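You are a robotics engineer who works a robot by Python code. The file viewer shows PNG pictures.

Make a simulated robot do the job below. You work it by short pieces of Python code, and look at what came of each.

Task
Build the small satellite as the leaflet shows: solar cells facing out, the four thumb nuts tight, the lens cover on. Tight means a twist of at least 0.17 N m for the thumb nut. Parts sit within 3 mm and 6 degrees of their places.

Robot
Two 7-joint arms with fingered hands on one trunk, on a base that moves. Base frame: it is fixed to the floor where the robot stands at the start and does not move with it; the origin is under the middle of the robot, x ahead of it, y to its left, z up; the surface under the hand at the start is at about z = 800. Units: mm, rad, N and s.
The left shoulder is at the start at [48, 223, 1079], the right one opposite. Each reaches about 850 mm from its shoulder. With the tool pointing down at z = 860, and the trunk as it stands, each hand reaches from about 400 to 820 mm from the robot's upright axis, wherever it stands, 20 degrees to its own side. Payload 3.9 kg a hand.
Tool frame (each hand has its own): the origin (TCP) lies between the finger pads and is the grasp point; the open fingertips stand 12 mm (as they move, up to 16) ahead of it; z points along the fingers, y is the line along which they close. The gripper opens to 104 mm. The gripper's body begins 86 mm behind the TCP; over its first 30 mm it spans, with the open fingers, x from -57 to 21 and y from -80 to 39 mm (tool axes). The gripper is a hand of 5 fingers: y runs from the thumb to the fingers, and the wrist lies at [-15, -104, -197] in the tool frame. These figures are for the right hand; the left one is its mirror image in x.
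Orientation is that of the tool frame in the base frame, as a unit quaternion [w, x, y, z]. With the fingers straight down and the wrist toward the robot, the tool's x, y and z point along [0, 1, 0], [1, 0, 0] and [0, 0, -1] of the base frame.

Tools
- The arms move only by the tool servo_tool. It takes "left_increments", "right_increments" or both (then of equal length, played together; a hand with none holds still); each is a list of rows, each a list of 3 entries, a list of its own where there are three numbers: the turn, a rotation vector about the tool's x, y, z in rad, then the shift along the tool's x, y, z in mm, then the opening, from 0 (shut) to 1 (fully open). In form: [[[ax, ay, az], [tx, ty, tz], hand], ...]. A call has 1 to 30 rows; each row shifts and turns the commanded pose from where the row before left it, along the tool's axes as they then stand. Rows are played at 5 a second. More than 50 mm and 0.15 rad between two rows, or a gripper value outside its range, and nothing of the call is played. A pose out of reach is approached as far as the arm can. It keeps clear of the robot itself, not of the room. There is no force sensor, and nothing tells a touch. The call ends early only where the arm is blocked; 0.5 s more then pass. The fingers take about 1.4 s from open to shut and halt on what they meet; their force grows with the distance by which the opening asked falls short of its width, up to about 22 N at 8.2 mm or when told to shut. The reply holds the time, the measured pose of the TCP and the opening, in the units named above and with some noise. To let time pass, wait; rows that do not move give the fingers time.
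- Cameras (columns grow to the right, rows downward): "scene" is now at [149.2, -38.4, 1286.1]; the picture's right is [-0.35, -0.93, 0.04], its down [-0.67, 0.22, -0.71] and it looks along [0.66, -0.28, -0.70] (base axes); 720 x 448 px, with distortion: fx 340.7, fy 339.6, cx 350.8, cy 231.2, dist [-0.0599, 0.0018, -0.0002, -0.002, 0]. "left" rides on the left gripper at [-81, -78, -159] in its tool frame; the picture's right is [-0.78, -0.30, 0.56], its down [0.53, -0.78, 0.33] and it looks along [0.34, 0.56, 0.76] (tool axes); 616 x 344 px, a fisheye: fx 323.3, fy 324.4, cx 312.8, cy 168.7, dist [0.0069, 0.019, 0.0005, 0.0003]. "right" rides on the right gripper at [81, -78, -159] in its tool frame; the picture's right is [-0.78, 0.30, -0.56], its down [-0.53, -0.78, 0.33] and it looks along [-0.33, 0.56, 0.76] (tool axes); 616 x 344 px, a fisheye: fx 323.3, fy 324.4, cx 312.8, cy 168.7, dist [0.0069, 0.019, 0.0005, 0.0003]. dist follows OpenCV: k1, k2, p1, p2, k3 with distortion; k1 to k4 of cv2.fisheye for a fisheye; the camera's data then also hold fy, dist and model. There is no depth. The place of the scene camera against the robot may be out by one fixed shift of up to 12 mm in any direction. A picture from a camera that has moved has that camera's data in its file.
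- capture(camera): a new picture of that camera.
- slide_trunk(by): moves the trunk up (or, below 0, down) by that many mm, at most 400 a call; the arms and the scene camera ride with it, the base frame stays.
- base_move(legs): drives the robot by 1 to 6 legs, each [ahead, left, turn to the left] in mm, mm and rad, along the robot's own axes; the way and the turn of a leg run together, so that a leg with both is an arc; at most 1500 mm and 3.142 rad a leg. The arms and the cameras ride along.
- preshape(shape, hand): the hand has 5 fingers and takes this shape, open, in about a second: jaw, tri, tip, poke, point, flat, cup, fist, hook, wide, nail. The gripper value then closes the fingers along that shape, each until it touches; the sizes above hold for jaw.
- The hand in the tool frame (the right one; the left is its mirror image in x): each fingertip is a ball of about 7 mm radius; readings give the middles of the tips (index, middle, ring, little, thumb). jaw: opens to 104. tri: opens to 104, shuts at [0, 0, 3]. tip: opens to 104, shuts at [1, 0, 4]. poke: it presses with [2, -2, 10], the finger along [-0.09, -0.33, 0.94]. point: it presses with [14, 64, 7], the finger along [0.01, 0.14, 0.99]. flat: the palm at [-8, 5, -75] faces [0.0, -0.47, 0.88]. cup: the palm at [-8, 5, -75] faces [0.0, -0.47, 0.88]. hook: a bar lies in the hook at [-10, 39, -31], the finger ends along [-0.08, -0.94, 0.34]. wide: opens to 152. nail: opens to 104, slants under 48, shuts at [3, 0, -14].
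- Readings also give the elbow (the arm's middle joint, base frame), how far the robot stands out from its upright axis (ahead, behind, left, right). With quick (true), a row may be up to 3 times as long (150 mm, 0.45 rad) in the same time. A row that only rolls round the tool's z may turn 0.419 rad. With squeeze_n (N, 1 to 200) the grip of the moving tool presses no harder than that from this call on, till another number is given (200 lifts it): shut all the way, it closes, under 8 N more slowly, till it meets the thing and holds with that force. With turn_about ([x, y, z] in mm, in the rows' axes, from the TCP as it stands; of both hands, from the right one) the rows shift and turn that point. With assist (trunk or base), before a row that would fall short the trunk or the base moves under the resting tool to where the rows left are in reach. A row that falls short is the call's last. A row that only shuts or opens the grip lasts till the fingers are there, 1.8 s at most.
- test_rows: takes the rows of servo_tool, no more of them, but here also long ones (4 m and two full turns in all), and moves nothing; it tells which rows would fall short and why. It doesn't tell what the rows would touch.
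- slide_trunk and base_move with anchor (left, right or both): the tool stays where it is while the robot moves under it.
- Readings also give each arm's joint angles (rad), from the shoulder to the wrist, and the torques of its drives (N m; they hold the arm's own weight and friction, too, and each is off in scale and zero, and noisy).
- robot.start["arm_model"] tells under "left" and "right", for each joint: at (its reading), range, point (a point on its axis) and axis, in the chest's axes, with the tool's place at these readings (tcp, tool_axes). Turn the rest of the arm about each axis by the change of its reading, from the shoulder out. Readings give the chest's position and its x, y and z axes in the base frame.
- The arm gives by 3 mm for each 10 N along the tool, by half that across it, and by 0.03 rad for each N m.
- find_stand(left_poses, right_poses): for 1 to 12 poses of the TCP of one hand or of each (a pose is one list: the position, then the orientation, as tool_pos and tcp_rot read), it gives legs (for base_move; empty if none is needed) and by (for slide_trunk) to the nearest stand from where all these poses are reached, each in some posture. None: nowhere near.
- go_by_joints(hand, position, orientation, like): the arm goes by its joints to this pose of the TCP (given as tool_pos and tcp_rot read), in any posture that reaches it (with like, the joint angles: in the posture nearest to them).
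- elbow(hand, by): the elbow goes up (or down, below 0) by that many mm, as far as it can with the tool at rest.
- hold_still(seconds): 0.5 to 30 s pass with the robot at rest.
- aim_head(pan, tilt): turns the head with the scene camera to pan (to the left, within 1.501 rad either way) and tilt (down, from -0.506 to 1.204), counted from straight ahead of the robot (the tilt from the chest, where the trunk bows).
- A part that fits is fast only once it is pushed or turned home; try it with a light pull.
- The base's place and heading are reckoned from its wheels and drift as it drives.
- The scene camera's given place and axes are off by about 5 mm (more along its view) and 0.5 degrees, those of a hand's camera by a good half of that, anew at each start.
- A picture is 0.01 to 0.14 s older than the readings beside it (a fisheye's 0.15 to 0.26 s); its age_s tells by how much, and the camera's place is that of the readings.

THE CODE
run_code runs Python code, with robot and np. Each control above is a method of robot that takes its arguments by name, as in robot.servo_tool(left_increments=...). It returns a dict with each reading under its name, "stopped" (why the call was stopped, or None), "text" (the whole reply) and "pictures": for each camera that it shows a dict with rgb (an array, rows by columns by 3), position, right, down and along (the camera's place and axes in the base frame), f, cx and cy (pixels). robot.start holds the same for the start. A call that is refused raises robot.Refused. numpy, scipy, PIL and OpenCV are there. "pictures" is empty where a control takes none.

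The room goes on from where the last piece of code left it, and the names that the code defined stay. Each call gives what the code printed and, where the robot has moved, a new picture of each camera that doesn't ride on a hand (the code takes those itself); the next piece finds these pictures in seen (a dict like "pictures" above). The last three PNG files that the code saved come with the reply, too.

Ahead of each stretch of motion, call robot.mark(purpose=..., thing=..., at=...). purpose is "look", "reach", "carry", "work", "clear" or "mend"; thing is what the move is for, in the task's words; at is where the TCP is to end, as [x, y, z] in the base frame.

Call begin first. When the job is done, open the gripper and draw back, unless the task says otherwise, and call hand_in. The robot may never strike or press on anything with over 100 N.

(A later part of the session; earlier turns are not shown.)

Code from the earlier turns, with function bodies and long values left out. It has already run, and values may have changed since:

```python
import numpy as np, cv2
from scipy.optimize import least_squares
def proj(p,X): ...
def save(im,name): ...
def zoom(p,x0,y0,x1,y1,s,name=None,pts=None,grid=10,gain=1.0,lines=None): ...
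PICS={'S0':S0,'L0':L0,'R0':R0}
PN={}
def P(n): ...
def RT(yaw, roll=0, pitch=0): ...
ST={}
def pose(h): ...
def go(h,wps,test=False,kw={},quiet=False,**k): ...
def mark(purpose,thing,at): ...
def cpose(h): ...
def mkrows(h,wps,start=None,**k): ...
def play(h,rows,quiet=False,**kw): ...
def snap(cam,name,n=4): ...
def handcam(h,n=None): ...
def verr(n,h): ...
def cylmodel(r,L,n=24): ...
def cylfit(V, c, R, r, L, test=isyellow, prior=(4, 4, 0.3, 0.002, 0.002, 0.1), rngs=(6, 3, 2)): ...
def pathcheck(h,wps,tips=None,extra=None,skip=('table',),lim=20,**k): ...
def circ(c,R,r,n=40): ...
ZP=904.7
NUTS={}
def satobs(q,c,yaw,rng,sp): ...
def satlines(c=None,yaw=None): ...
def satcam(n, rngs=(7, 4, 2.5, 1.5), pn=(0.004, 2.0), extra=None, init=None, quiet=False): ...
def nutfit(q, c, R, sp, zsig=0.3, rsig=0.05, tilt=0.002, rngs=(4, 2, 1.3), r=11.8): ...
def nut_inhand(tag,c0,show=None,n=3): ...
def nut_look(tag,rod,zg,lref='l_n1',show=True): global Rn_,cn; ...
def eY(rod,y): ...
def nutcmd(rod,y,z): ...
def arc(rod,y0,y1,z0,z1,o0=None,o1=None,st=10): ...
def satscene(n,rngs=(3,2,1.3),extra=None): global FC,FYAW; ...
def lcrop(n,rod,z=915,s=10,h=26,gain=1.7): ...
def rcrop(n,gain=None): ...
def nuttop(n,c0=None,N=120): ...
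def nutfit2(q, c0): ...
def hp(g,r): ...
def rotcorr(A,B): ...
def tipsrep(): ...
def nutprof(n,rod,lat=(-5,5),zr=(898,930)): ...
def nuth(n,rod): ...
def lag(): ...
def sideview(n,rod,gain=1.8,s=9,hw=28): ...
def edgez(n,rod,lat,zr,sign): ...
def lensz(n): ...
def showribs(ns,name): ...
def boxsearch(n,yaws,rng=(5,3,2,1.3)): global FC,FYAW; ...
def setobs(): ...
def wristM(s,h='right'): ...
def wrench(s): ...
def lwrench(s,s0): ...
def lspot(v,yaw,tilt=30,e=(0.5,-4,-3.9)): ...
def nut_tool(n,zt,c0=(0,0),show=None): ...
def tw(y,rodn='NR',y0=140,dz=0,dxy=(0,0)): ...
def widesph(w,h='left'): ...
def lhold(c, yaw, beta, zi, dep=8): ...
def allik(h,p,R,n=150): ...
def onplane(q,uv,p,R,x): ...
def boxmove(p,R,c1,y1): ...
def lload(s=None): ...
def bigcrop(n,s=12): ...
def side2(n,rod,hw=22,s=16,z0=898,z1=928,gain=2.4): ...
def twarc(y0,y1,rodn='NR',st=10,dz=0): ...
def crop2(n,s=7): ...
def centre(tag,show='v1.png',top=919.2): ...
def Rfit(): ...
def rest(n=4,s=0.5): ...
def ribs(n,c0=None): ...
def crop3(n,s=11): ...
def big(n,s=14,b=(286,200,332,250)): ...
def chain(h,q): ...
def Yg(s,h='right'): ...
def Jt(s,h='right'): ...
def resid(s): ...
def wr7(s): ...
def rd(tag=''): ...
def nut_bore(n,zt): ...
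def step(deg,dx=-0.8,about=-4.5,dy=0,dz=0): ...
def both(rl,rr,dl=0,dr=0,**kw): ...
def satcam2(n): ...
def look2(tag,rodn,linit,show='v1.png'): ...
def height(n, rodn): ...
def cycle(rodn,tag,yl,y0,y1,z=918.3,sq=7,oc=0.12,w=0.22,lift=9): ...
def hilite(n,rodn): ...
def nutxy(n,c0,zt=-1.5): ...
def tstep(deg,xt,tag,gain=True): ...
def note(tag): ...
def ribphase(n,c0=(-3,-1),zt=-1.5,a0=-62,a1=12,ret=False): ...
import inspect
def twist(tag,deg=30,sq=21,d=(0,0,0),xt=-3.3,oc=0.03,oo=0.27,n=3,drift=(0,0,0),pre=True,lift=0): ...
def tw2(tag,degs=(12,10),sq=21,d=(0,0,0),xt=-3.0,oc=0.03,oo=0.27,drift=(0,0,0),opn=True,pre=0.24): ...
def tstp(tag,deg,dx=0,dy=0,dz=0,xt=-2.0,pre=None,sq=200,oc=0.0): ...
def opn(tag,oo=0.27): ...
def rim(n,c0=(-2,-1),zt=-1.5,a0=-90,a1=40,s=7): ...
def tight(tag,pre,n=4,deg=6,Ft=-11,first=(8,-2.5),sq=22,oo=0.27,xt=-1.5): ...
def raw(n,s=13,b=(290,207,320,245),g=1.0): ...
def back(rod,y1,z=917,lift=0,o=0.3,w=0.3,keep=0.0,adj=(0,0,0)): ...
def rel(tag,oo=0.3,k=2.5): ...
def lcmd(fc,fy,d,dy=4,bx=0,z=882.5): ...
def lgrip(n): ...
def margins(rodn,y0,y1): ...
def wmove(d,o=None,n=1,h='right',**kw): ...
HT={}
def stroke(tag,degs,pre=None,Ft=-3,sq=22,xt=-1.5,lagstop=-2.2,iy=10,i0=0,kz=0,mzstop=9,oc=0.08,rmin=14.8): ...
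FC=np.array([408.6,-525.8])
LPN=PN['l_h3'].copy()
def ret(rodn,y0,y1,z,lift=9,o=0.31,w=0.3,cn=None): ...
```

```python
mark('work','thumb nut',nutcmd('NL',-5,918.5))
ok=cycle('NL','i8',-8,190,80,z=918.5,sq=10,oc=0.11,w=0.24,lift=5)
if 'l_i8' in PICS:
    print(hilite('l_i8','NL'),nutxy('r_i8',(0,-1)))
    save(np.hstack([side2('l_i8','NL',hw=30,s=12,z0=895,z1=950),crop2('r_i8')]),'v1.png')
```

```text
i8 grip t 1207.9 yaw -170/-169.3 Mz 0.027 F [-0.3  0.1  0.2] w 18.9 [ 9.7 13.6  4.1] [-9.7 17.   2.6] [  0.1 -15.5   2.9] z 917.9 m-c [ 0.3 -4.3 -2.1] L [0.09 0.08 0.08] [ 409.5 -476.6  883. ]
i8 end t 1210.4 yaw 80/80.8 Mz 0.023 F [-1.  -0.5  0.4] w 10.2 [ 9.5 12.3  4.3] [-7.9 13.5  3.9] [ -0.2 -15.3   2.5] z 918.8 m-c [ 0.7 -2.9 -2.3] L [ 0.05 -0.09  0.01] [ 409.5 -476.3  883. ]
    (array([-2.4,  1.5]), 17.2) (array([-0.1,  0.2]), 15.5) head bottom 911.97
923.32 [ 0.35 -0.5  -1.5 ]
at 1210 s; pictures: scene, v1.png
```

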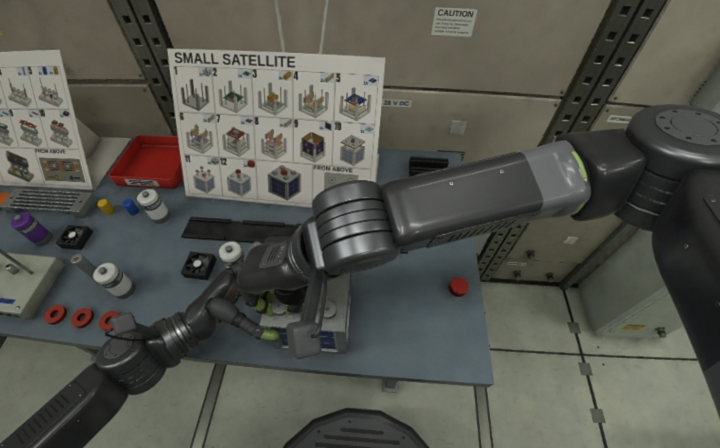

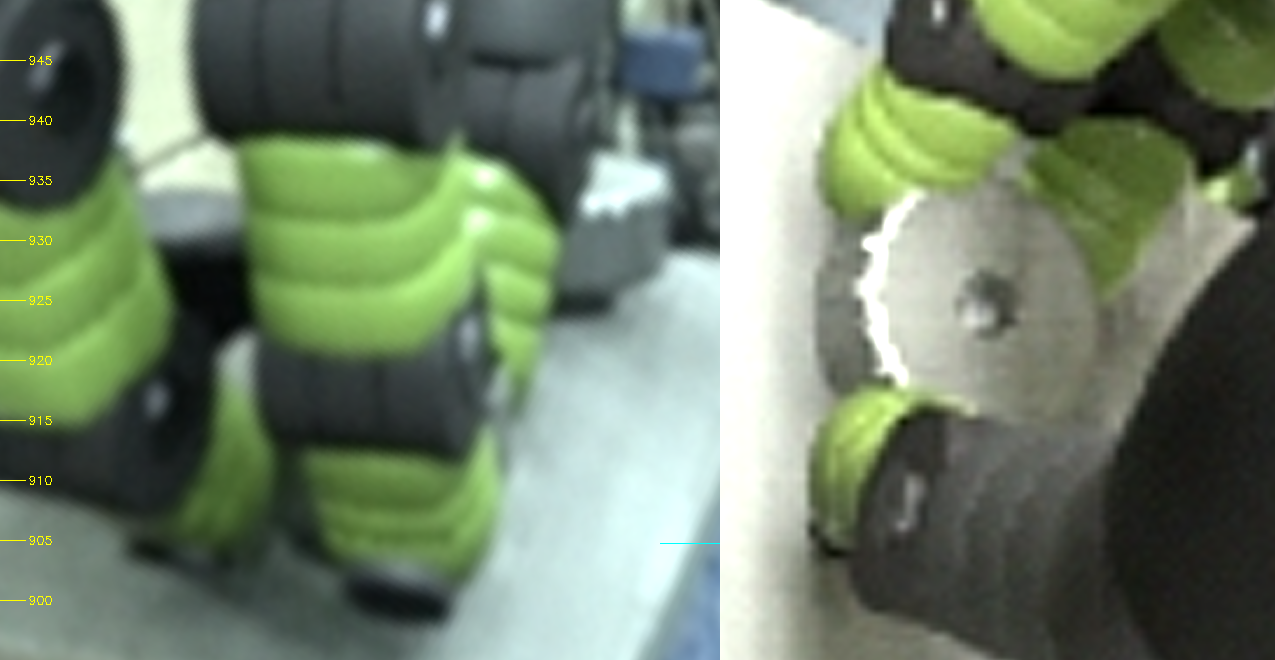

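```python
def stroke(tag,degs,pre=None,Ft=-3,sq=22,xt=-1.5,lagstop=-2.2,iy=10,i0=0,kz=0,mzstop=9,oc=0.08,rmin=14.3,wmin=7.5):
    tags=[]; F=np.array([Ft+2.5,0,0.]) if pre is not None else wr7(ST)[:3]; hi=0
    for i,deg in enumerate(degs):
        mz,F,r=tstp(tag+str(i+i0),deg,dx=float(np.clip((Ft-F[0])/2.0,-2.0,1.2)),dy=float(np.clip(-F[1]/4,-1,1)),dz=float(np.clip(-F[2]*kz,-0.7,0.7)),pre=pre if i==0 else None,sq=sq,oc=oc,xt=xt); tags.append(tag+str(i+i0))
        f=np.array(ST['right_fingertips']); hi=hi+1 if mz>mzstop else 0
        if r[1]<rmin or ST['stopped'] or f[4,0]<lagstop or f[4,0]>4.5 or f[4,1]>-11.5 or f[0,1]<iy or ST['right_grip_width']<wmin or hi>=2: print('halt',r); break
    return tags
tags=stroke('j',(18,18,18,9,9,9),Ft=-4.5,iy=8.5,lagstop=-5,xt=-0.7,mzstop=0.24,kz=0.08)
save(np.hstack([raw('r_'+t,s=8,b=(285,205,319,245)) for t in ['i8']+tags]),'v1.png')
```

```text
j0 t 1211.5 yaw 62/62.9 Mz 0.165 F [-4.4  1.3 -0.4] w 11.1 [ 9.  10.1  3.6] [-7.9 13.5  3.9] [ -2.7 -13.6   3.2] z 918.3 m-c [-1.2 -2.4 -2.8] L [ 0.03 -0.49  0.02] [ 409.6 -476.5  883. ]
j1 t 1212.6 yaw 44/45.1 Mz 0.160 F [ 0.3  0.3 -1.2] w 11.1 [10.2 11.8  4.1] [-8.7 12.3  2.3] [ -2.7 -13.6   3.2] z 918.4 m-c [ 0.1 -3.4 -2.6] L [ 0.12 -0.36  0.09] [ 409.5 -476.5  883. ]
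j2 t 1213.6 yaw 26/27.3 Mz 0.235 F [-2.9  1.4 -0. ] w 11.4 [10.2 11.8  4.1] [-8.7 12.7  2.6] [ -1.7 -13.9   2.8] z 919.9 m-c [-0.  -2.1 -1. ] L [ 0.03 -0.17  0.08] [ 409.5 -476.6  883.1]
j3 t 1214.4 yaw 17/17.8 Mz 0.083 F [-2.8  1.4  0. ] w 10.3 [ 9.5 13.1  5.2] [-9.  12.1  3.5] [ -1.7 -13.9   2.8] z 919.4 m-c [ 0.  -2.9 -1.5] L [ 0.13 -0.36  0.07] [ 409.4 -476.7  883. ]
j4 t 1215.3 yaw 8/9.1 Mz 0.114 F [-3.3  2.  -0.5] w 10.4 [ 9.4 12.5  4.9] [-9.  10.6  2.5] [ -3.2 -14.1   2.6] z 919.5 m-c [ 0.1 -2.5 -1.4] L [ 0.11 -0.18  0.09] [ 409.4 -476.8  883. ]
j5 t 1216.2 yaw -1/-0.1 Mz -0.028 F [1.6 0.4 2. ] w 11.3 [ 9.7 12.9  4.1] [-9.  10.6  2.5] [ -2.6 -15.5   2.6] z 919.0 m-c [ 1.9 -3.3 -1.8] L [ 0.15 -0.34  0.07] [ 409.4 -476.8  883. ]
at 1216 s; pictures: scene, v1.png
```

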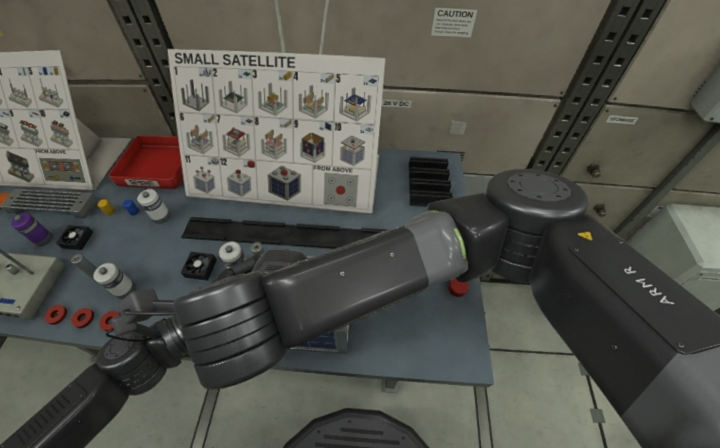

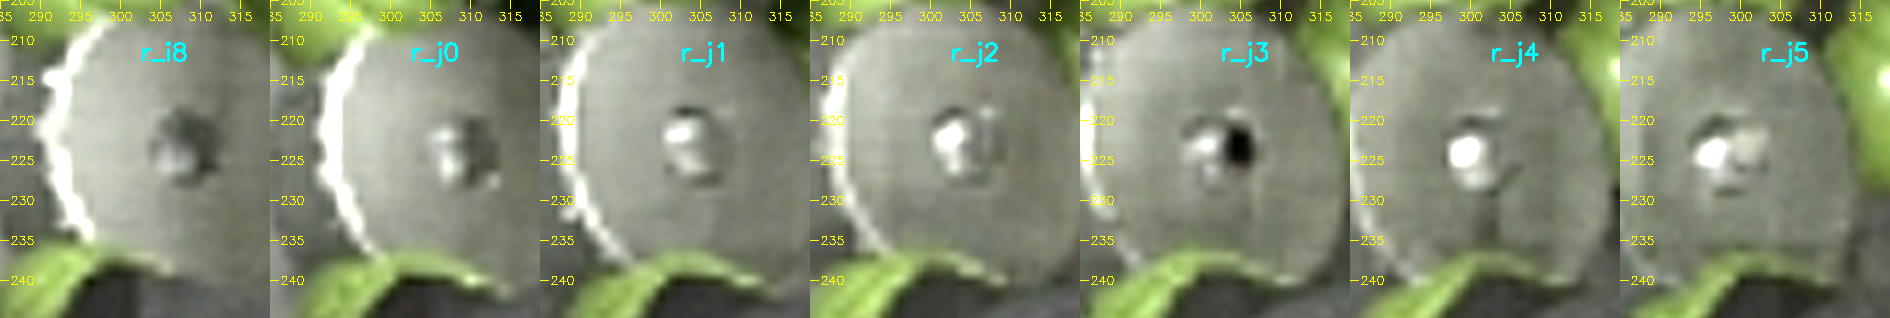

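```python
play('right',[[[0,0,0],[2.0,0,0],0.16],[[0,0,0],[1.5,0,0],0.27]],quiet=True); rd('open')
mark('work','thumb nut',nutcmd('NL',68,918.7))
print(back('NL',68,z=918.7,lift=3,o=0.29,w=0.26,adj=(0,0,0)))
c=centre('k0',top=919.2,show='v2.png'); print(proj(handcam('right'),c),nutxy('r_k0',(0,-1)))
snap('left','l_k0',3); satcam('l_k0',rngs=(4,2.5,1.5),pn=(0.008,3),init=LPN); save(side2('l_k0','NL',hw=35,s=12,z0=893,z1=940),'v1.png')
```

```text
open t 1217.1 yaw -1/0.0 Mz -0.006 F [0.4 0.6 0.9] w 20.6 [10.5 18.9  4.6] [-9.2 17.4  3.1] [ -2.2 -20.1   2.7] z 919.6 m-c [ 0.4 -3.1 -1.2] L [0.04 0.15 0.11] [ 409.4 -476.7  883. ]
back t 1219.0 yaw 68/69.0 Mz -0.089 F [ 0.1 -0.6 -0.5] w 29.4 [ 9.4 22.   4.9] [-8.7 21.6  3.1] [  0.2 -24.    3.1] z 920.1 m-c [ 2.  -3.3 -1.2] L [0.1  0.15 0.09] [ 409.4 -476.7  883. ]
[ 2.31 -1.18 -0.33]
r_k0 n 56 good 54 pn [ -1.51  -0.46 -24.43   0.16   3.07  -1.72]
vision [ 374.84 -492.05  918.06] [67.48 -0.41  0.05] vis-cmd [ 1.96 -3.93 -3.21] [-0.2  -0.36 -0.52]
nut in tool [ 0.9  -0.8  -1.14] world [ 373.7  -492.44  919.19]
[306.1  224.15] [ 0.7  -0.65 -1.5 ]
l_k0 n 97 good 95 pn [ 1.13  4.91  6.19 -0.41 -3.25 -0.55]
at 1219 s; pictures: scene, v2.png, v1.png
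```

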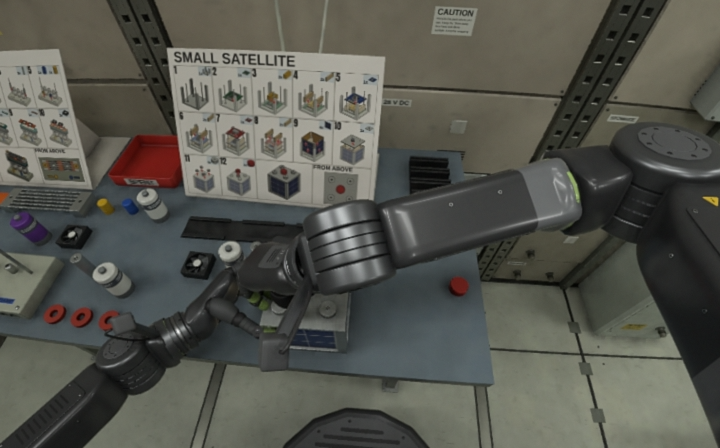

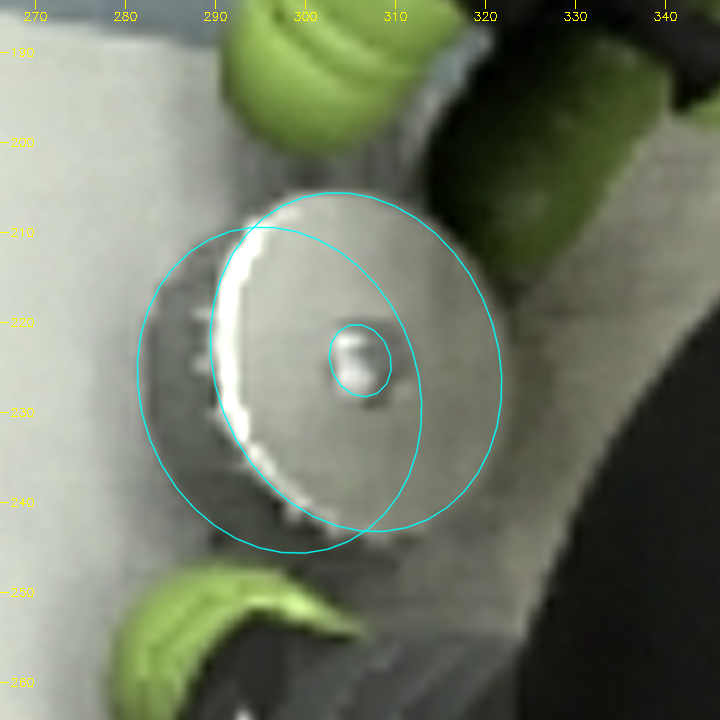

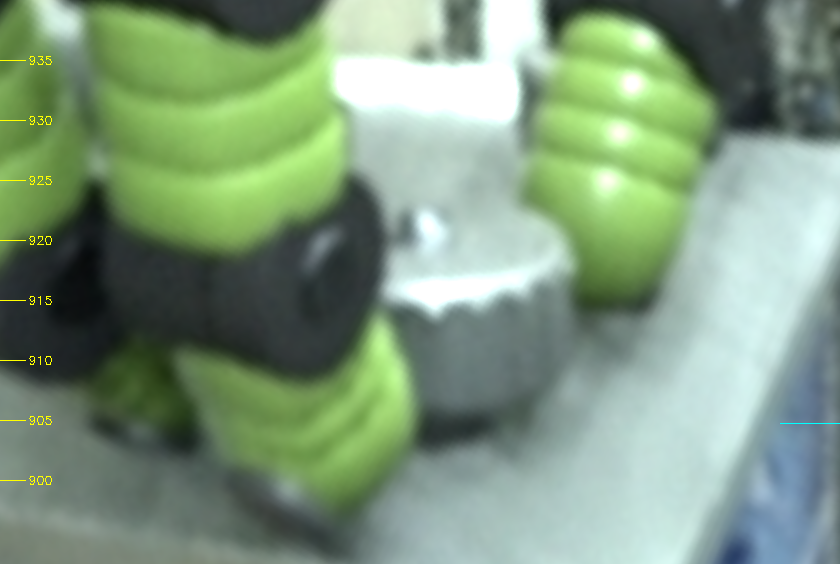

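```python
mark('work','thumb nut',nutcmd('NL',15,918.5))
tags=stroke('l',(9,9,9,9,9),pre=(0.7,0.3,0),Ft=-6,iy=9,lagstop=-5,xt=-0.7,mzstop=0.23,oc=0.06)
save(np.hstack([raw('r_'+t,s=9,b=(285,205,320,245)) for t in ['k0']+tags]),'v1.png')
```

```text
l0 t 1221.0 yaw 59/60.1 Mz 0.223 F [-3.7  1.9 -3.1] w 17.7 [ 8.8 13.9  4.2] [-8.7 15.9  1.9] [ -3.3 -15.1   2.1] z 918.7 m-c [-1.3 -3.9 -2.6] L [ 0.1  -0.43  0.11] [ 409.6 -476.6  883. ]
l1 t 1221.7 yaw 50/51.7 Mz 0.187 F [-6.5 -0.6 -2.6] w 17.5 [ 9.7 13.1  2. ] [-8.7 15.9  1.9] [  0.1 -14.1   1.5] z 920.1 m-c [-3.4 -2.4 -1.1] L [ 0.08 -0.44  0.06] [ 409.6 -476.7  883.1]
l2 t 1222.7 yaw 41/42.4 Mz 0.180 F [-6.6  1.2 -2.4] w 17.8 [ 8.1 12.8  3.6] [-8.1 17.1  3.3] [ -0.5 -14.2   1.7] z 920.1 m-c [-3.4 -2.3 -1.1] L [ 0.13 -0.51  0.07] [ 409.6 -476.9  883.1]
l3 t 1223.5 yaw 32/33.1 Mz 0.220 F [-3.5  2.7 -0.4] w 17.3 [ 8.1 12.8  3.6] [-9.5 16.4  2.8] [ -1.4 -15.8   2.9] z 919.2 m-c [-2.4 -2.1 -2. ] L [ 0.01 -0.19  0.12] [ 409.7 -476.8  883. ]
l4 t 1224.2 yaw 23/24.5 Mz 0.270 F [-7.1  2.5 -0.9] w 17.6 [ 8.9 12.9  2.6] [-9.5 16.4  2.8] [ -3.1 -15.2   2. ] z 919.3 m-c [-2.4 -1.2 -1.9] L [ 0.05 -0.23  0.11] [ 409.6 -477.   883. ]
at 1224 s; pictures: scene, v1.png
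```

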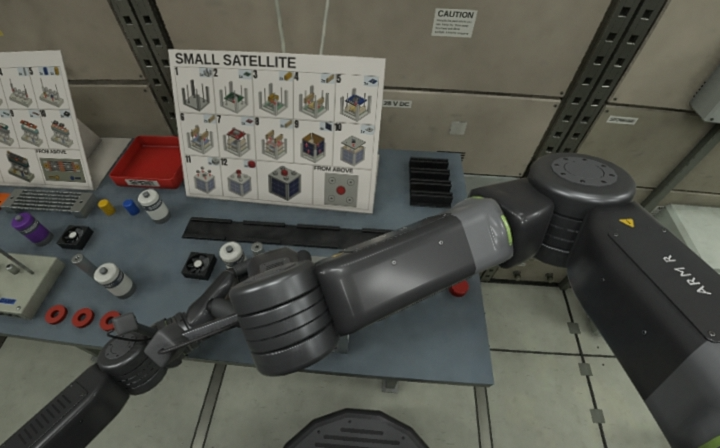

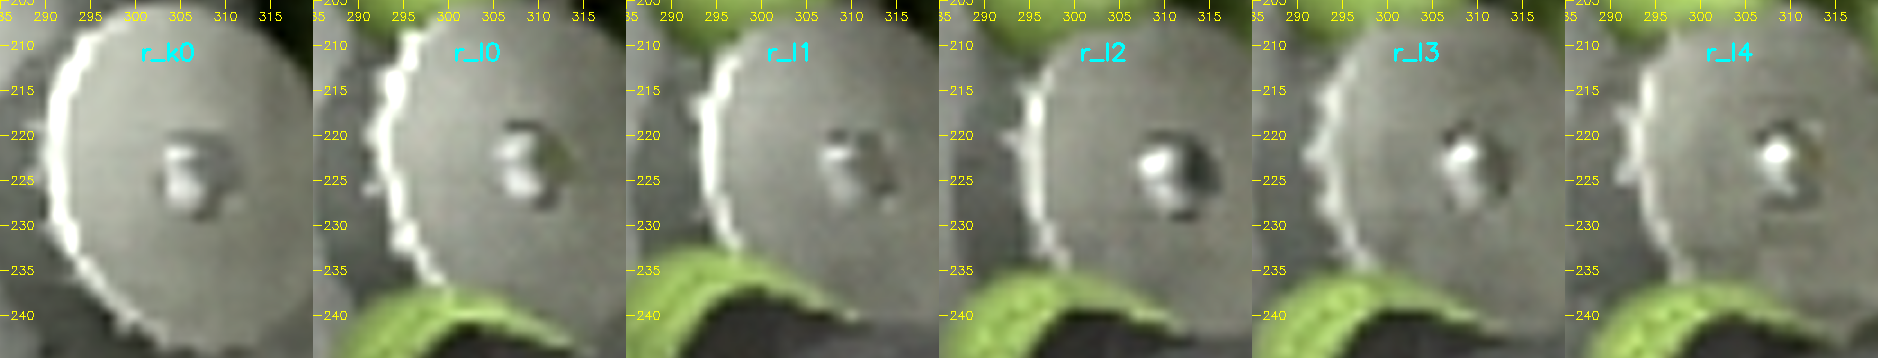

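```python
rel('m',oo=0.3)
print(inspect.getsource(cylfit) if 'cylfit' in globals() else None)
for n in ['s_h1','r_n4a','r_n4b','r_n3a']:
    q=P(n); u=proj(q,np.array([490,-770,810.])); print(n,u)
ims=[]
for n in ['s_h1','r_n4a','r_n3a']:
    q=P(n); u=proj(q,np.array([490,-770,810.])); hw=22 if n[0]=='s' else 60; ims.append(cv2.resize(zoom(q,u[0]-hw,u[1]-hw,u[0]+hw,u[1]+hw,600/(2*hw),gain=1.5,grid=10),(600,600)))
save(np.hstack(ims),'v1.png')
```

```text
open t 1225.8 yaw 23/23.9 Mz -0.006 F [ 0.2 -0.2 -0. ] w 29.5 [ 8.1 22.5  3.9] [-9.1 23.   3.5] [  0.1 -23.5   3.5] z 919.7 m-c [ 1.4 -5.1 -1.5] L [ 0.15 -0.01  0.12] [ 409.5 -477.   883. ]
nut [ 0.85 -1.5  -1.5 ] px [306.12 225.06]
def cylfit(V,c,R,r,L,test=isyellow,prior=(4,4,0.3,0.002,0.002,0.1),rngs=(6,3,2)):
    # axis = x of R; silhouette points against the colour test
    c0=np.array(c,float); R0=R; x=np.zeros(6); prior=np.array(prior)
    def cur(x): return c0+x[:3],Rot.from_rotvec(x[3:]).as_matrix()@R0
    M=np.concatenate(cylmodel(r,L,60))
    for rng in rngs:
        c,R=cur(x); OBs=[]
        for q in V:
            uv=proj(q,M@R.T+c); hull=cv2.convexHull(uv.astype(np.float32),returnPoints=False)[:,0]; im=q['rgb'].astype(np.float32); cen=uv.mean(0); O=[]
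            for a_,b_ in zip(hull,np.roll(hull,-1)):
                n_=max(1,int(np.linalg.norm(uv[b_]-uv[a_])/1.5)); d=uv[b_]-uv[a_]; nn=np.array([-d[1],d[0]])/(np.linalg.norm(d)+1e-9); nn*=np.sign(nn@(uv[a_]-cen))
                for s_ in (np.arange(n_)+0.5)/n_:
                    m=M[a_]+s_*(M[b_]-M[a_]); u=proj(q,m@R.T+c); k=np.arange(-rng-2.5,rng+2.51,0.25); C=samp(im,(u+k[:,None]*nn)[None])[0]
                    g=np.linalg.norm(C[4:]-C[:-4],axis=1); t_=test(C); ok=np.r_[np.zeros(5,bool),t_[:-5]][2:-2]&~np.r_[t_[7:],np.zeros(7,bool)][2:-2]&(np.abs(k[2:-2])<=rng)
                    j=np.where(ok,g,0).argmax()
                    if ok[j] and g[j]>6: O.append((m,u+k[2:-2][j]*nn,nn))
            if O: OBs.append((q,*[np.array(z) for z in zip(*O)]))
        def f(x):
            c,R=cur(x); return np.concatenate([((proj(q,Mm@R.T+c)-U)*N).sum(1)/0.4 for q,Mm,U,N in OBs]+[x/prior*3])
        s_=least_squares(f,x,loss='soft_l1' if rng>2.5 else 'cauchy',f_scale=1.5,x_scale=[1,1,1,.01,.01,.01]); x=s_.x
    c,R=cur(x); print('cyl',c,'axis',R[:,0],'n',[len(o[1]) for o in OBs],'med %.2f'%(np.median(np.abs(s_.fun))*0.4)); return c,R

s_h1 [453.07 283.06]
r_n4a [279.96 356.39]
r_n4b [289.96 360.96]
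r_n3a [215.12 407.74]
at 1226 s; pictures: scene, v1.png
```

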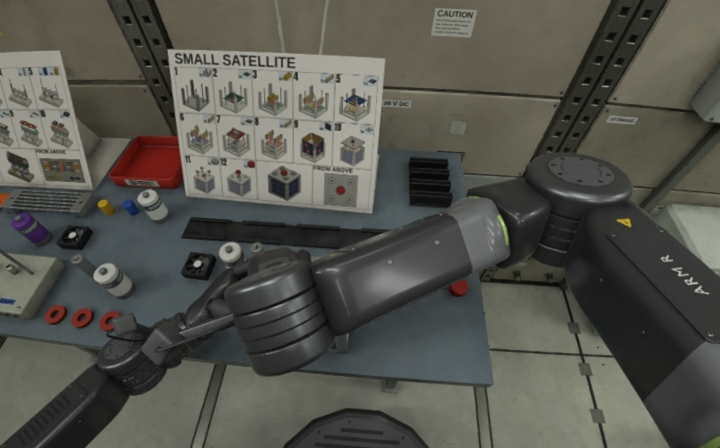

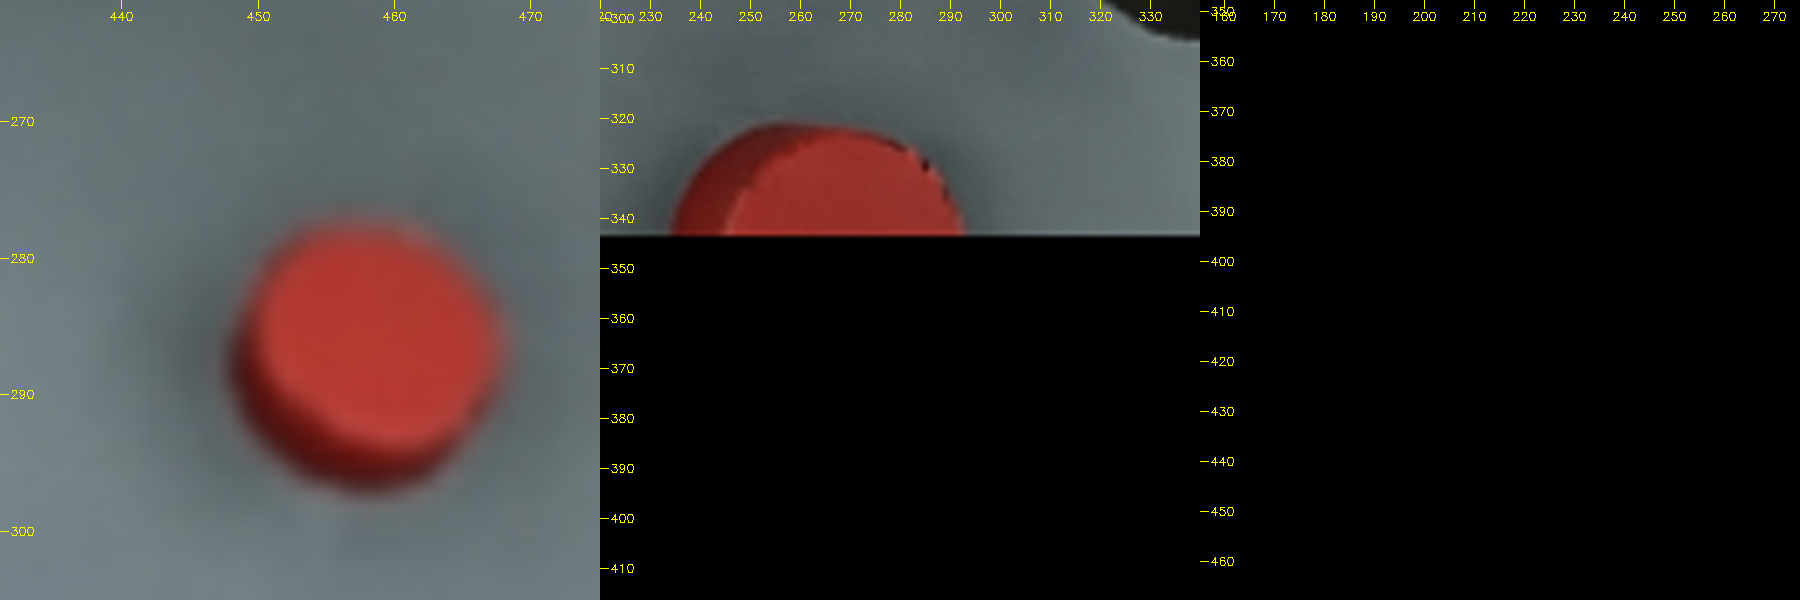

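```python
cand=[]
for n,v in PICS.items():
    if 'state' not in v or v['state'].get('t',0)<900: continue
    try: q=P(n)
    except Exception: continue
    X=np.array([484,-777,807.]); 
    if (X-q['position'])@q['along']<50: continue
    u=proj(q,X); H,W=q['rgb'].shape[:2]
    if 25<u[0]<W-25 and 25<u[1]<H-25:
        pt=q['rgb'][int(u[1])-25:int(u[1])+25,int(u[0])-25:int(u[0])+25].astype(float); red=((pt[...,0]>1.6*pt[...,1])&(pt[...,0]>40)).sum()
        if red>200 and v['cam']!='scene': cand.append((n,int(red),np.round(np.linalg.norm(X-q['position'])),n in PN))
print(cand)
def redness(im): im=im.astype(np.float32); return (im[...,0]-im[...,1])/(im[...,0]+im[...,1]+8)
def covfit(names,x0,z0=800.,fix=None,tilt=False):
    A=np.linspace(0,2*np.pi,48,endpoint=False); D=np.c_[np.cos(A),np.sin(A),0*A]
    def pts(x): return np.vstack([np.r_[x[:2],z0]+x[2]*D,np.r_[x[:2],z0+x[3]]+x[2]*D])
    OB=[]
    for n in names:
        q=P(n); u=proj(q,np.r_[x0[:2],z0+7]); m=redness(q['rgb']); s=6; hw=int(np.ptp(proj(q,pts(x0)),axis=0).max()/2+12)
        mx,my=np.meshgrid((u[0]-hw+np.arange(2*hw*s)/s).astype(np.float32),(u[1]-hw+np.arange(2*hw*s)/s).astype(np.float32)); z=cv2.remap(m,mx,my,cv2.INTER_CUBIC)
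        thr=0.5*(np.percentile(z,95)+np.percentile(z,10)); cs,_=cv2.findContours((z>thr).astype(np.uint8),cv2.RETR_EXTERNAL,cv2.CHAIN_APPROX_NONE); c=max(cs,key=len)[::4,0]/s+u-hw; OB.append((q,c))
    def f(x):
        r=[]
        for q,c in OB:
            hull=cv2.convexHull((proj(q,pts(x))).astype(np.float32))[:,0].astype(float); hull=proj(q,pts(x))[cv2.convexHull(proj(q,pts(x)).astype(np.float32),returnPoints=False)[:,0]]
            e=np.roll(hull,-1,0)-hull; nn=np.c_[e[:,1],-e[:,0]]/np.linalg.norm(e,axis=1)[:,None]; nn*=np.sign(((hull-hull.mean(0))*nn).sum(1))[:,None]
            r.append(((c[:,None]-hull[None])*nn[None]).sum(2).max(1))
        return np.concatenate(r)
    s=least_squares(f,np.array(x0,float),loss='soft_l1',f_scale=0.4,diff_step=None); print(names,s.x,'rms',np.sqrt(np.mean(s.fun**2)).round(2)); return s.x
for n in ['s_h1','s_i','s_ai','s_b0']:
    if n in PICS: covfit([n],[484,-777,15,12])
for c in cand[:8]: covfit([c[0]],[484,-777,15,12])
```

```text
[('r_z1', 534, np.float64(429.0), False), ('r_z2', 418, np.float64(431.0), False), ('r_ac1', 494, np.float64(434.0), False), ('r_ag4', 517, np.float64(425.0), False), ('r_ag5', 442, np.float64(430.0), False), ('r_ah', 394, np.float64(430.0), False)]
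['s_h1'] [ 484.21 -779.     16.35   13.  ] rms 0.1
['s_ai'] [ 480.98 -779.12   14.56   18.93] rms 0.42
['s_b0'] [ 483.83 -779.17   16.22   14.01] rms 0.13
['r_z1'] [ 480.93 -778.33   15.9    15.  ] rms 0.19
['r_z2'] [ 476.67 -780.01   15.81    7.92] rms 1.1
['r_ac1'] [ 478.45 -780.55   15.88   13.86] rms 0.41
['r_ag4'] [ 481.16 -780.19   15.9    14.7 ] rms 0.14
['r_ag5'] [ 479.95 -779.98   15.96    8.48] rms 1.02
['r_ah'] [ 482.49 -778.24   15.     12.83] rms 1.01
at 1226 s; pictures: none, as the robot has not moved
```

```python
NUTS['NL']=919.2; setobs()
COV=np.array([483,-779,814.]); pc,Rc=cpose('right'); YP=135
hov=COV+[0,0,19]-np.array([1.5,-2.0,-0.5])-RT(YP)@np.array([-0.5,-0.3,0])
wps=[(pc+[0,-1,32],RT(26),0.34,10),(np.r_[440,-680,955],RT(95),0.44,30),(hov+[-3,6,50],RT(YP-5),0.45,30),(hov,RT(YP),0.45,15)]
pathcheck('right',wps,blend=25,w=0.18)
mark('reach','lens cover',COV)
go('right',wps,blend=25,w=0.18,kw=dict(quick=True),quiet=True); rd('hover')
snap('right','r_v0',3); snap('scene','s_v0',3); satscene('s_v0')
x=covfit(['r_v0'],[484,-780,16,14]); p,R=pose('right'); print('cover in tool',R.T@(np.r_[x[:2],814]-p))
q=P('r_v0'); u=proj(q,np.r_[x[:2],810]); save(zoom(q,u[0]-70,u[1]-60,u[0]+70,u[1]+60,6,gain=1.4,lines=[proj(q,circ(np.r_[x[:2],z],np.eye(3),x[2])) for z in(800,800+x[3])]),'v1.png')
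```

```text
19 rows; margin 0.25 err 0.0 end elbow [  355. -1044.  1098.] q [ 1.25  0.72 -1.53  1.54  1.97 -1.37 -1.65] {'nutNL': (3.7, 'thumbtip', [373.0, -487.0, 924.0]), 'sat': (8.8, 'indextip', [373.0, -487.0, 924.0]), 'rodNL': (13.6, 'thumbtip', [373.0, -487.0, 924.0]), 'nutFL': (18.0, 'middle', [373.0, -487.0, 924.0]), 'cover': (6.1, 'middletip', [481.0, -777.0, 834.0])}
hover t 1230.1 yaw 135/136.1 Mz 0.049 F [ 0.  -0.1 -0.1] w 44.4 [ 9.  29.8  3.4] [-8.6 30.4  4.1] [ -0.2 -30.3   2.9] z 835.6 m-c [ 6.7 -1.1  2.1] L [ 0.77 -0.46  0.22] [ 410.8 -476.9  884.4]
s_v0 patches 11 shift [0.18 2.15] res 0.11 
box [ 408.1  -525.48    0.58] moved [-0.5   0.32 -0.52] n 174 good 147
['r_v0'] [ 483.24 -779.1    16.12   15.31] rms 0.27
cover in tool [ 3.73  2.58 21.58]
at 1230 s; pictures: scene, v1.png
```

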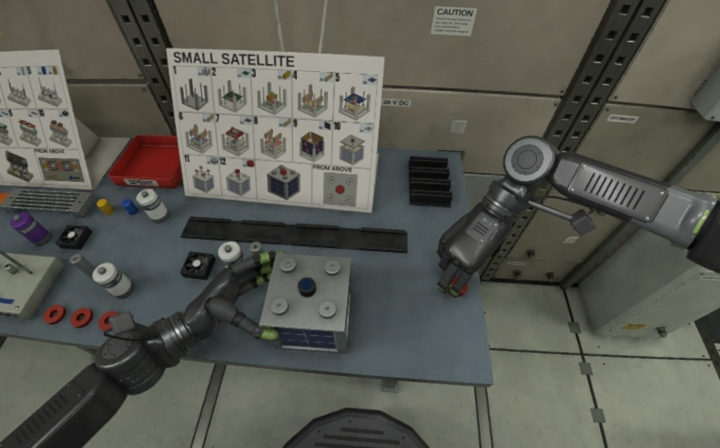

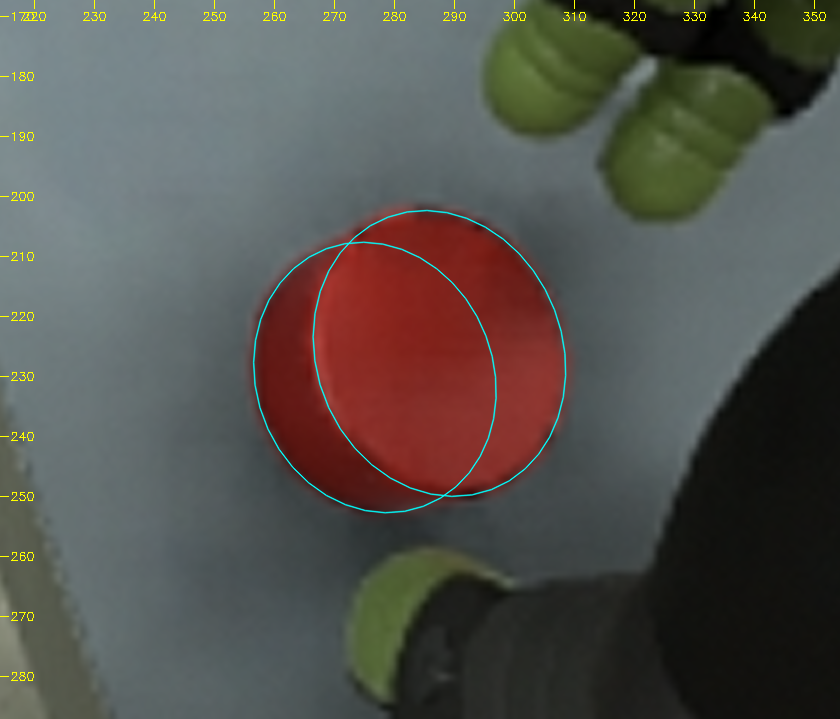

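```python
play('right',[[[0,0,0],[2.4,1.9,5],0.45],[[0,0,0],[1.3,1.0,8],0.44],[[0,0,0],[0,0,6],0.42]],quiet=True); rd('down')
snap('right','r_v1',3); x=covfit(['r_v1'],[484,-780,16,15]); p,R=pose('right'); print('cover in tool',R.T@(np.r_[x[:2],815]-p))
q=P('r_v1'); u=proj(q,np.r_[x[:2],810]); save(zoom(q,u[0]-70,u[1]-60,u[0]+70,u[1]+60,6,gain=1.4,lines=[proj(q,circ(np.r_[x[:2],z],np.eye(3),x[2])) for z in(800,800+x[3])]),'v1.png')
```

```text
down t 1231.8 yaw 135/136.1 Mz -0.033 F [-0.3  0.7  0.9] w 42.9 [ 9.4 29.2  3.6] [-8.6 29.1  4.5] [  0.2 -30.    2.8] z 813.3 m-c [ 6.1 -0.4 -1.2] L [ 0.92 -0.66  0.28] [ 410.8 -477.   884.5]
['r_v1'] [ 482.99 -780.98   16.16   15.27] rms 0.35
cover in tool [ 1.63 -2.39 -1.71]
at 1232 s; pictures: scene, v1.png
```

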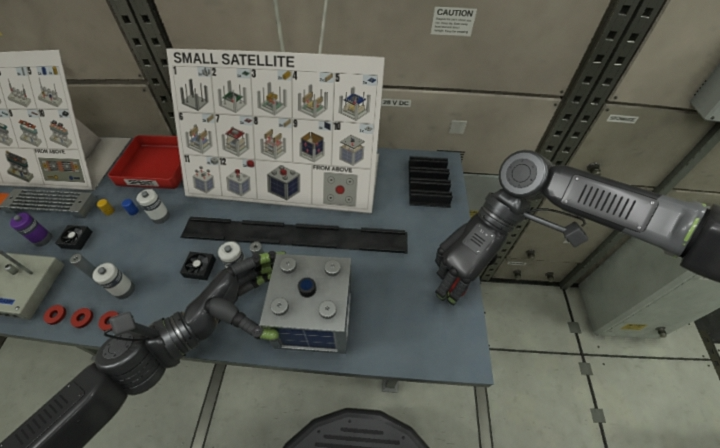

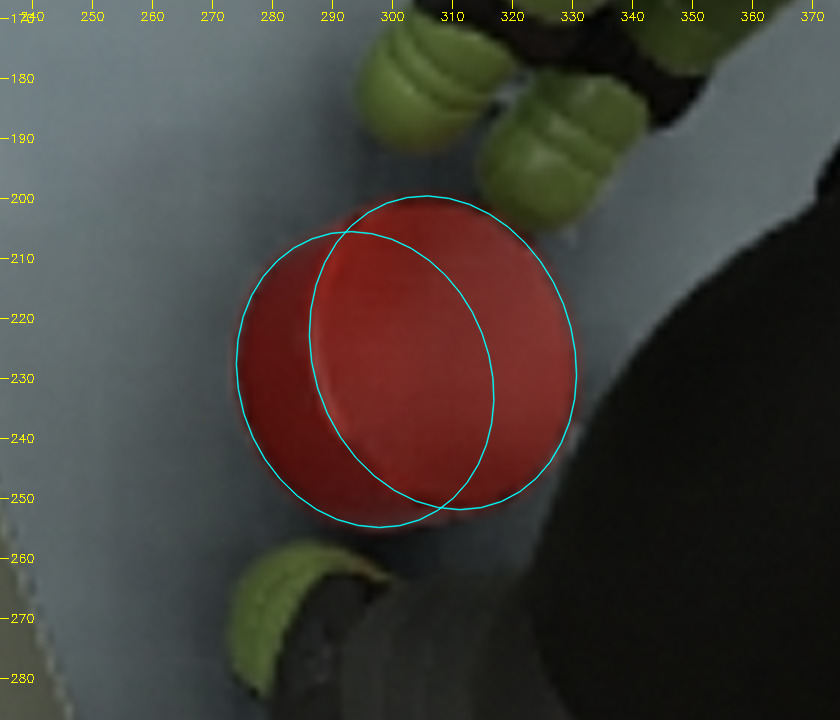

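```python
play('right',[[[0,0,0],[0.6,0,-0.7],0.38],[[0,0,0],[0,0,0],0.15]],quiet=True,squeeze_n=7); rd('grip'); r=Rfit(); print(r)
if 19.5<r[1]<23.5 and abs(r[0][0])<4:
    pc,Rc=cpose('right'); LENS=np.r_[FC,919.3]; tgt=np.r_[FC,941.0]-np.array([-1.0,-4.2,-1.5])-RT(180)@np.array([-0.3,0,0])
    wps=[(pc+[0,0,25],RT(YP),0.15,10),(np.r_[450,-680,955],RT(155),0.15,28),(tgt+[0,-6,16],RT(178),0.15,30),(tgt,RT(180),0.15,9)]
    mark('carry','lens cover',np.r_[FC,920])
    go('right',wps,blend=30,quiet=True); rd('hover'); print(Rfit())
def lenside(n,hw=30,s=12,z0=898,z1=950,gain=2.2,c=None):
    q=P(n); c=np.r_[FC,0]; v=q['position']-c; v[2]=0; v/=np.linalg.norm(v); sd=np.array([-v[1],v[0],0]); Z=np.arange(z1,z0,-1/s); Ls=np.arange(-hw,hw,1/s)
    uv=proj(q,(c+Z[:,None,None]*np.array([0,0,1.])+Ls[None,:,None]*sd).reshape(-1,3)).reshape(len(Z),len(Ls),2).astype(np.float32)
    im=np.clip(cv2.remap(q['rgb'].astype(np.float32),uv[...,0],uv[...,1],cv2.INTER_CUBIC)*gain,0,255).astype(np.uint8).copy()
    for z in range(900,z1,5): y=int((z1-z)*s); cv2.line(im,(0,y),(25,y),(255,255,0),1); cv2.putText(im,str(z),(28,y+4),0,0.4,(255,255,0),1)
    for x in(-16,-12.2,0,12.2,16): cv2.line(im,(int((x+hw)*s),im.shape[0]-25),(int((x+hw)*s),im.shape[0]),(0,255,255),1); cv2.line(im,(int((x+hw)*s),0),(int((x+hw)*s),25),(0,255,255),1)
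    return im
def covlook(tag):
    for c in ['scene','left','right']: snap(c,c[0]+'_'+tag,3)
    satscene('s_'+tag); pv,Rv=cpose('right'); hold=np.array([np.r_[pv+[-1,-4,-8],20]])
    satcam('r_'+tag,rngs=(4,2.5,1.5),extra=hold,pn=(0.003,1.5)); verr('r_'+tag,'right'); satcam('l_'+tag,rngs=(4,2.5,1.5),pn=(0.008,3),init=LPN,extra=hold)
    qr=P('r_'+tag); save(np.hstack([lenside('l_'+tag),zoom(qr,250,175,354,279,6,gain=1.4,lines=[proj(qr,l) for l in satlines()])[:624]]),'v1.png')
covlook('w0')
```

```text
grip t 1233.1 yaw 135/136.0 Mz -0.001 F [ 0.  -0.1 -0.2] w 27.2 [ 7.9 19.5  3.9] [-8.2 20.5  4. ] [  0.2 -21.4   3.1] z 813.6 m-c [ 6.5 -2.3 -1.6] L [ 0.92 -0.53  0.29] [ 410.8 -477.   884.4]
(array([-1.4,  0.1]), 21.5)
hover t 1237.6 yaw 180/-178.9 Mz -0.036 F [ 0.2 -0.4 -0.5] w 25.6 [ 9.  19.   4.6] [-8.8 20.3  5. ] [  0.9 -22.2   3. ] z 941.8 m-c [ 2.2 -2.7 -0.7] L [0.22 0.02 0.16] [ 410.7 -477.5  883.1]
(array([-1.4, -0.4]), 22.0)
s_w0 patches 6 shift [0.86 1.62] res 0.10 
box [ 408.63 -526.19    0.71] moved [ 0.54 -0.7   0.13] n 125 good 102
r_w0 n 141 good 136 pn [-6.87 -0.34 -4.98 -1.14  2.43 -1.69]
vision [ 408.71 -525.08  937.89] [-179.12    0.49    0.07] vis-cmd [-0.39 -3.49 -4.61] [-0.49 -0.08  0.88]
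l_w0 n 110 good 110 pn [ 0.83  4.4   0.46  0.3  -3.   -0.72]
at 1238 s; pictures: scene, v1.png
```

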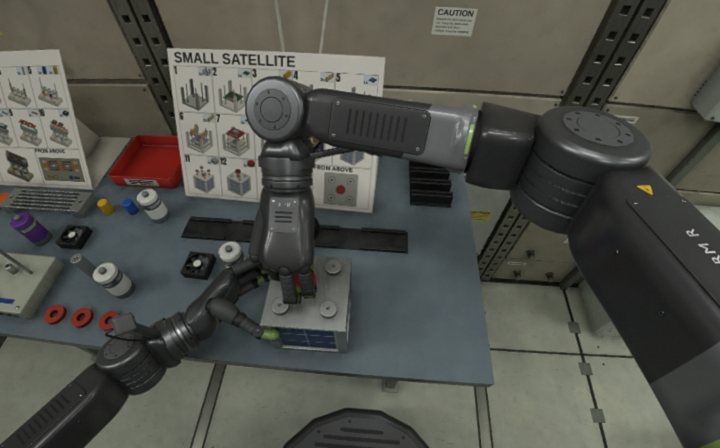

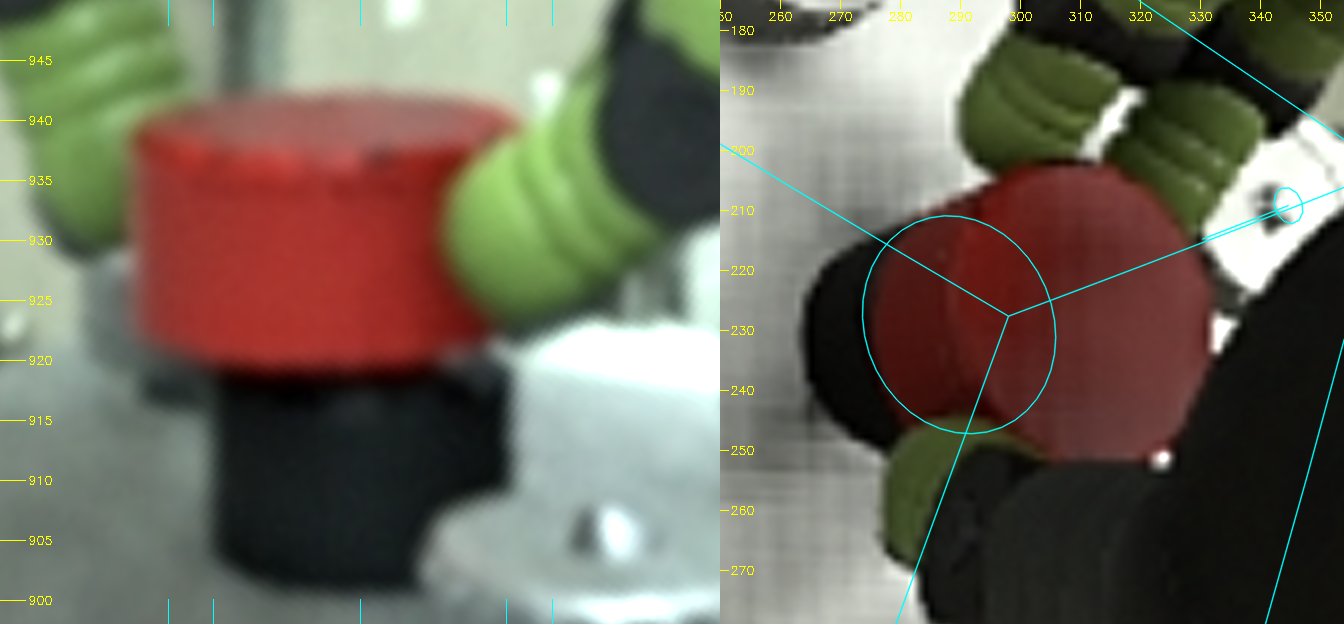

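```python
def isred2(C): return (C[...,0]>1.5*C[...,1])&(C[...,0]>30)
def covpos(tag,c0,h=15.5,r=16.1,tilt=0.002):
    RZ=np.array([[0,0,-1.],[0,1,0],[1,0,0]])
    V=[P('r_'+tag),P('l_'+tag)]; c,R=cylfit(V,c0,RZ,r,h,test=isred2,prior=(6,6,6,tilt,tilt,0.002),rngs=(5,3,2))
    ax=R[:,0]; print('cover-lens',np.round(c[:2]-FC,2),'bottom %.1f top %.1f'%(c[2]-h/2,c[2]+h/2))
    ims=[]
    for q in V:
        u=proj(q,c); hw=45; L=[proj(q,circ(c+s*ax*h/2,np.eye(3),r)) for s in(-1,1)]+[proj(q,circ(np.r_[FC,z],np.eye(3),12.2)) for z in(ZP,919.3)]
        ims.append(cv2.resize(zoom(q,u[0]-hw-8,u[1]-hw+4,u[0]+hw-8,u[1]+hw+4,7,gain=1.8,lines=L),(624,624)))
    save(np.hstack([lenside('l_'+tag,hw=26)]+ims),'v1.png'); return c
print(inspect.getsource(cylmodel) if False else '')
cc=covpos('w0',np.r_[FC+[2,1.5],931.5])
```

```text
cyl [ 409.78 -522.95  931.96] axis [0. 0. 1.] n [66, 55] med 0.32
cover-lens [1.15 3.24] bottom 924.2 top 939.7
at 1238 s; pictures: v1.png
```

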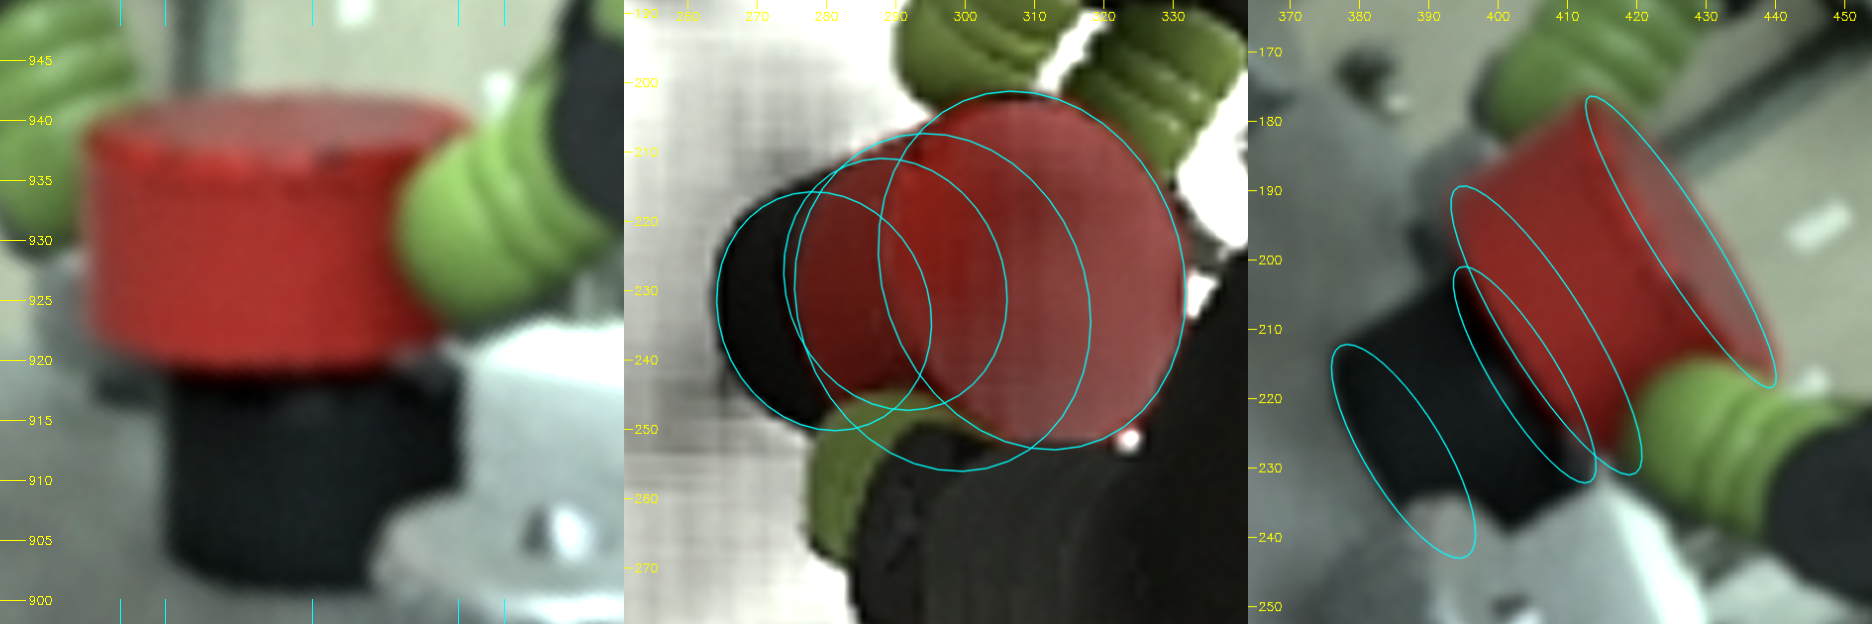

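```python
wmove((-1.5,-4.1,-2.0)); rd('')
covlook('w1'); cc=covpos('w1',np.r_[FC,929.5])
```

```text
t 1238.2 yaw 180/-178.9 Mz -0.059 F [0.1 0.3 0.3] w 26.9 [ 9.  19.   4.6] [-8.4 20.6  3.7] [  0.2 -21.9   3.1] z 939.2 m-c [ 1.3 -2.5 -1.3] L [ 0.24 -0.02  0.17] [ 410.7 -477.5  883.1]
s_w1 patches 6 shift [0.83 1.62] res 0.10 
box [ 408.68 -526.23    0.65] moved [ 0.04 -0.04 -0.06] n 124 good 106
r_w1 n 138 good 127 pn [-8.62 -0.36  3.54 -0.65  3.64  0.85]
vision [ 407.03 -528.71  938.43] [-178.65    0.62    0.1 ] vis-cmd [-0.57 -3.02 -2.07] [-0.62 -0.1   1.35]
l_w1 n 108 good 107 pn [ 1.4   4.81 -0.72  0.64 -2.81 -0.51]
cyl [ 407.7  -525.89  932.33] axis [ 0. -0.  1.] n [67, 58] med 0.29
cover-lens [-0.97  0.33] bottom 924.6 top 940.1
at 1238 s; pictures: scene, v1.png
```

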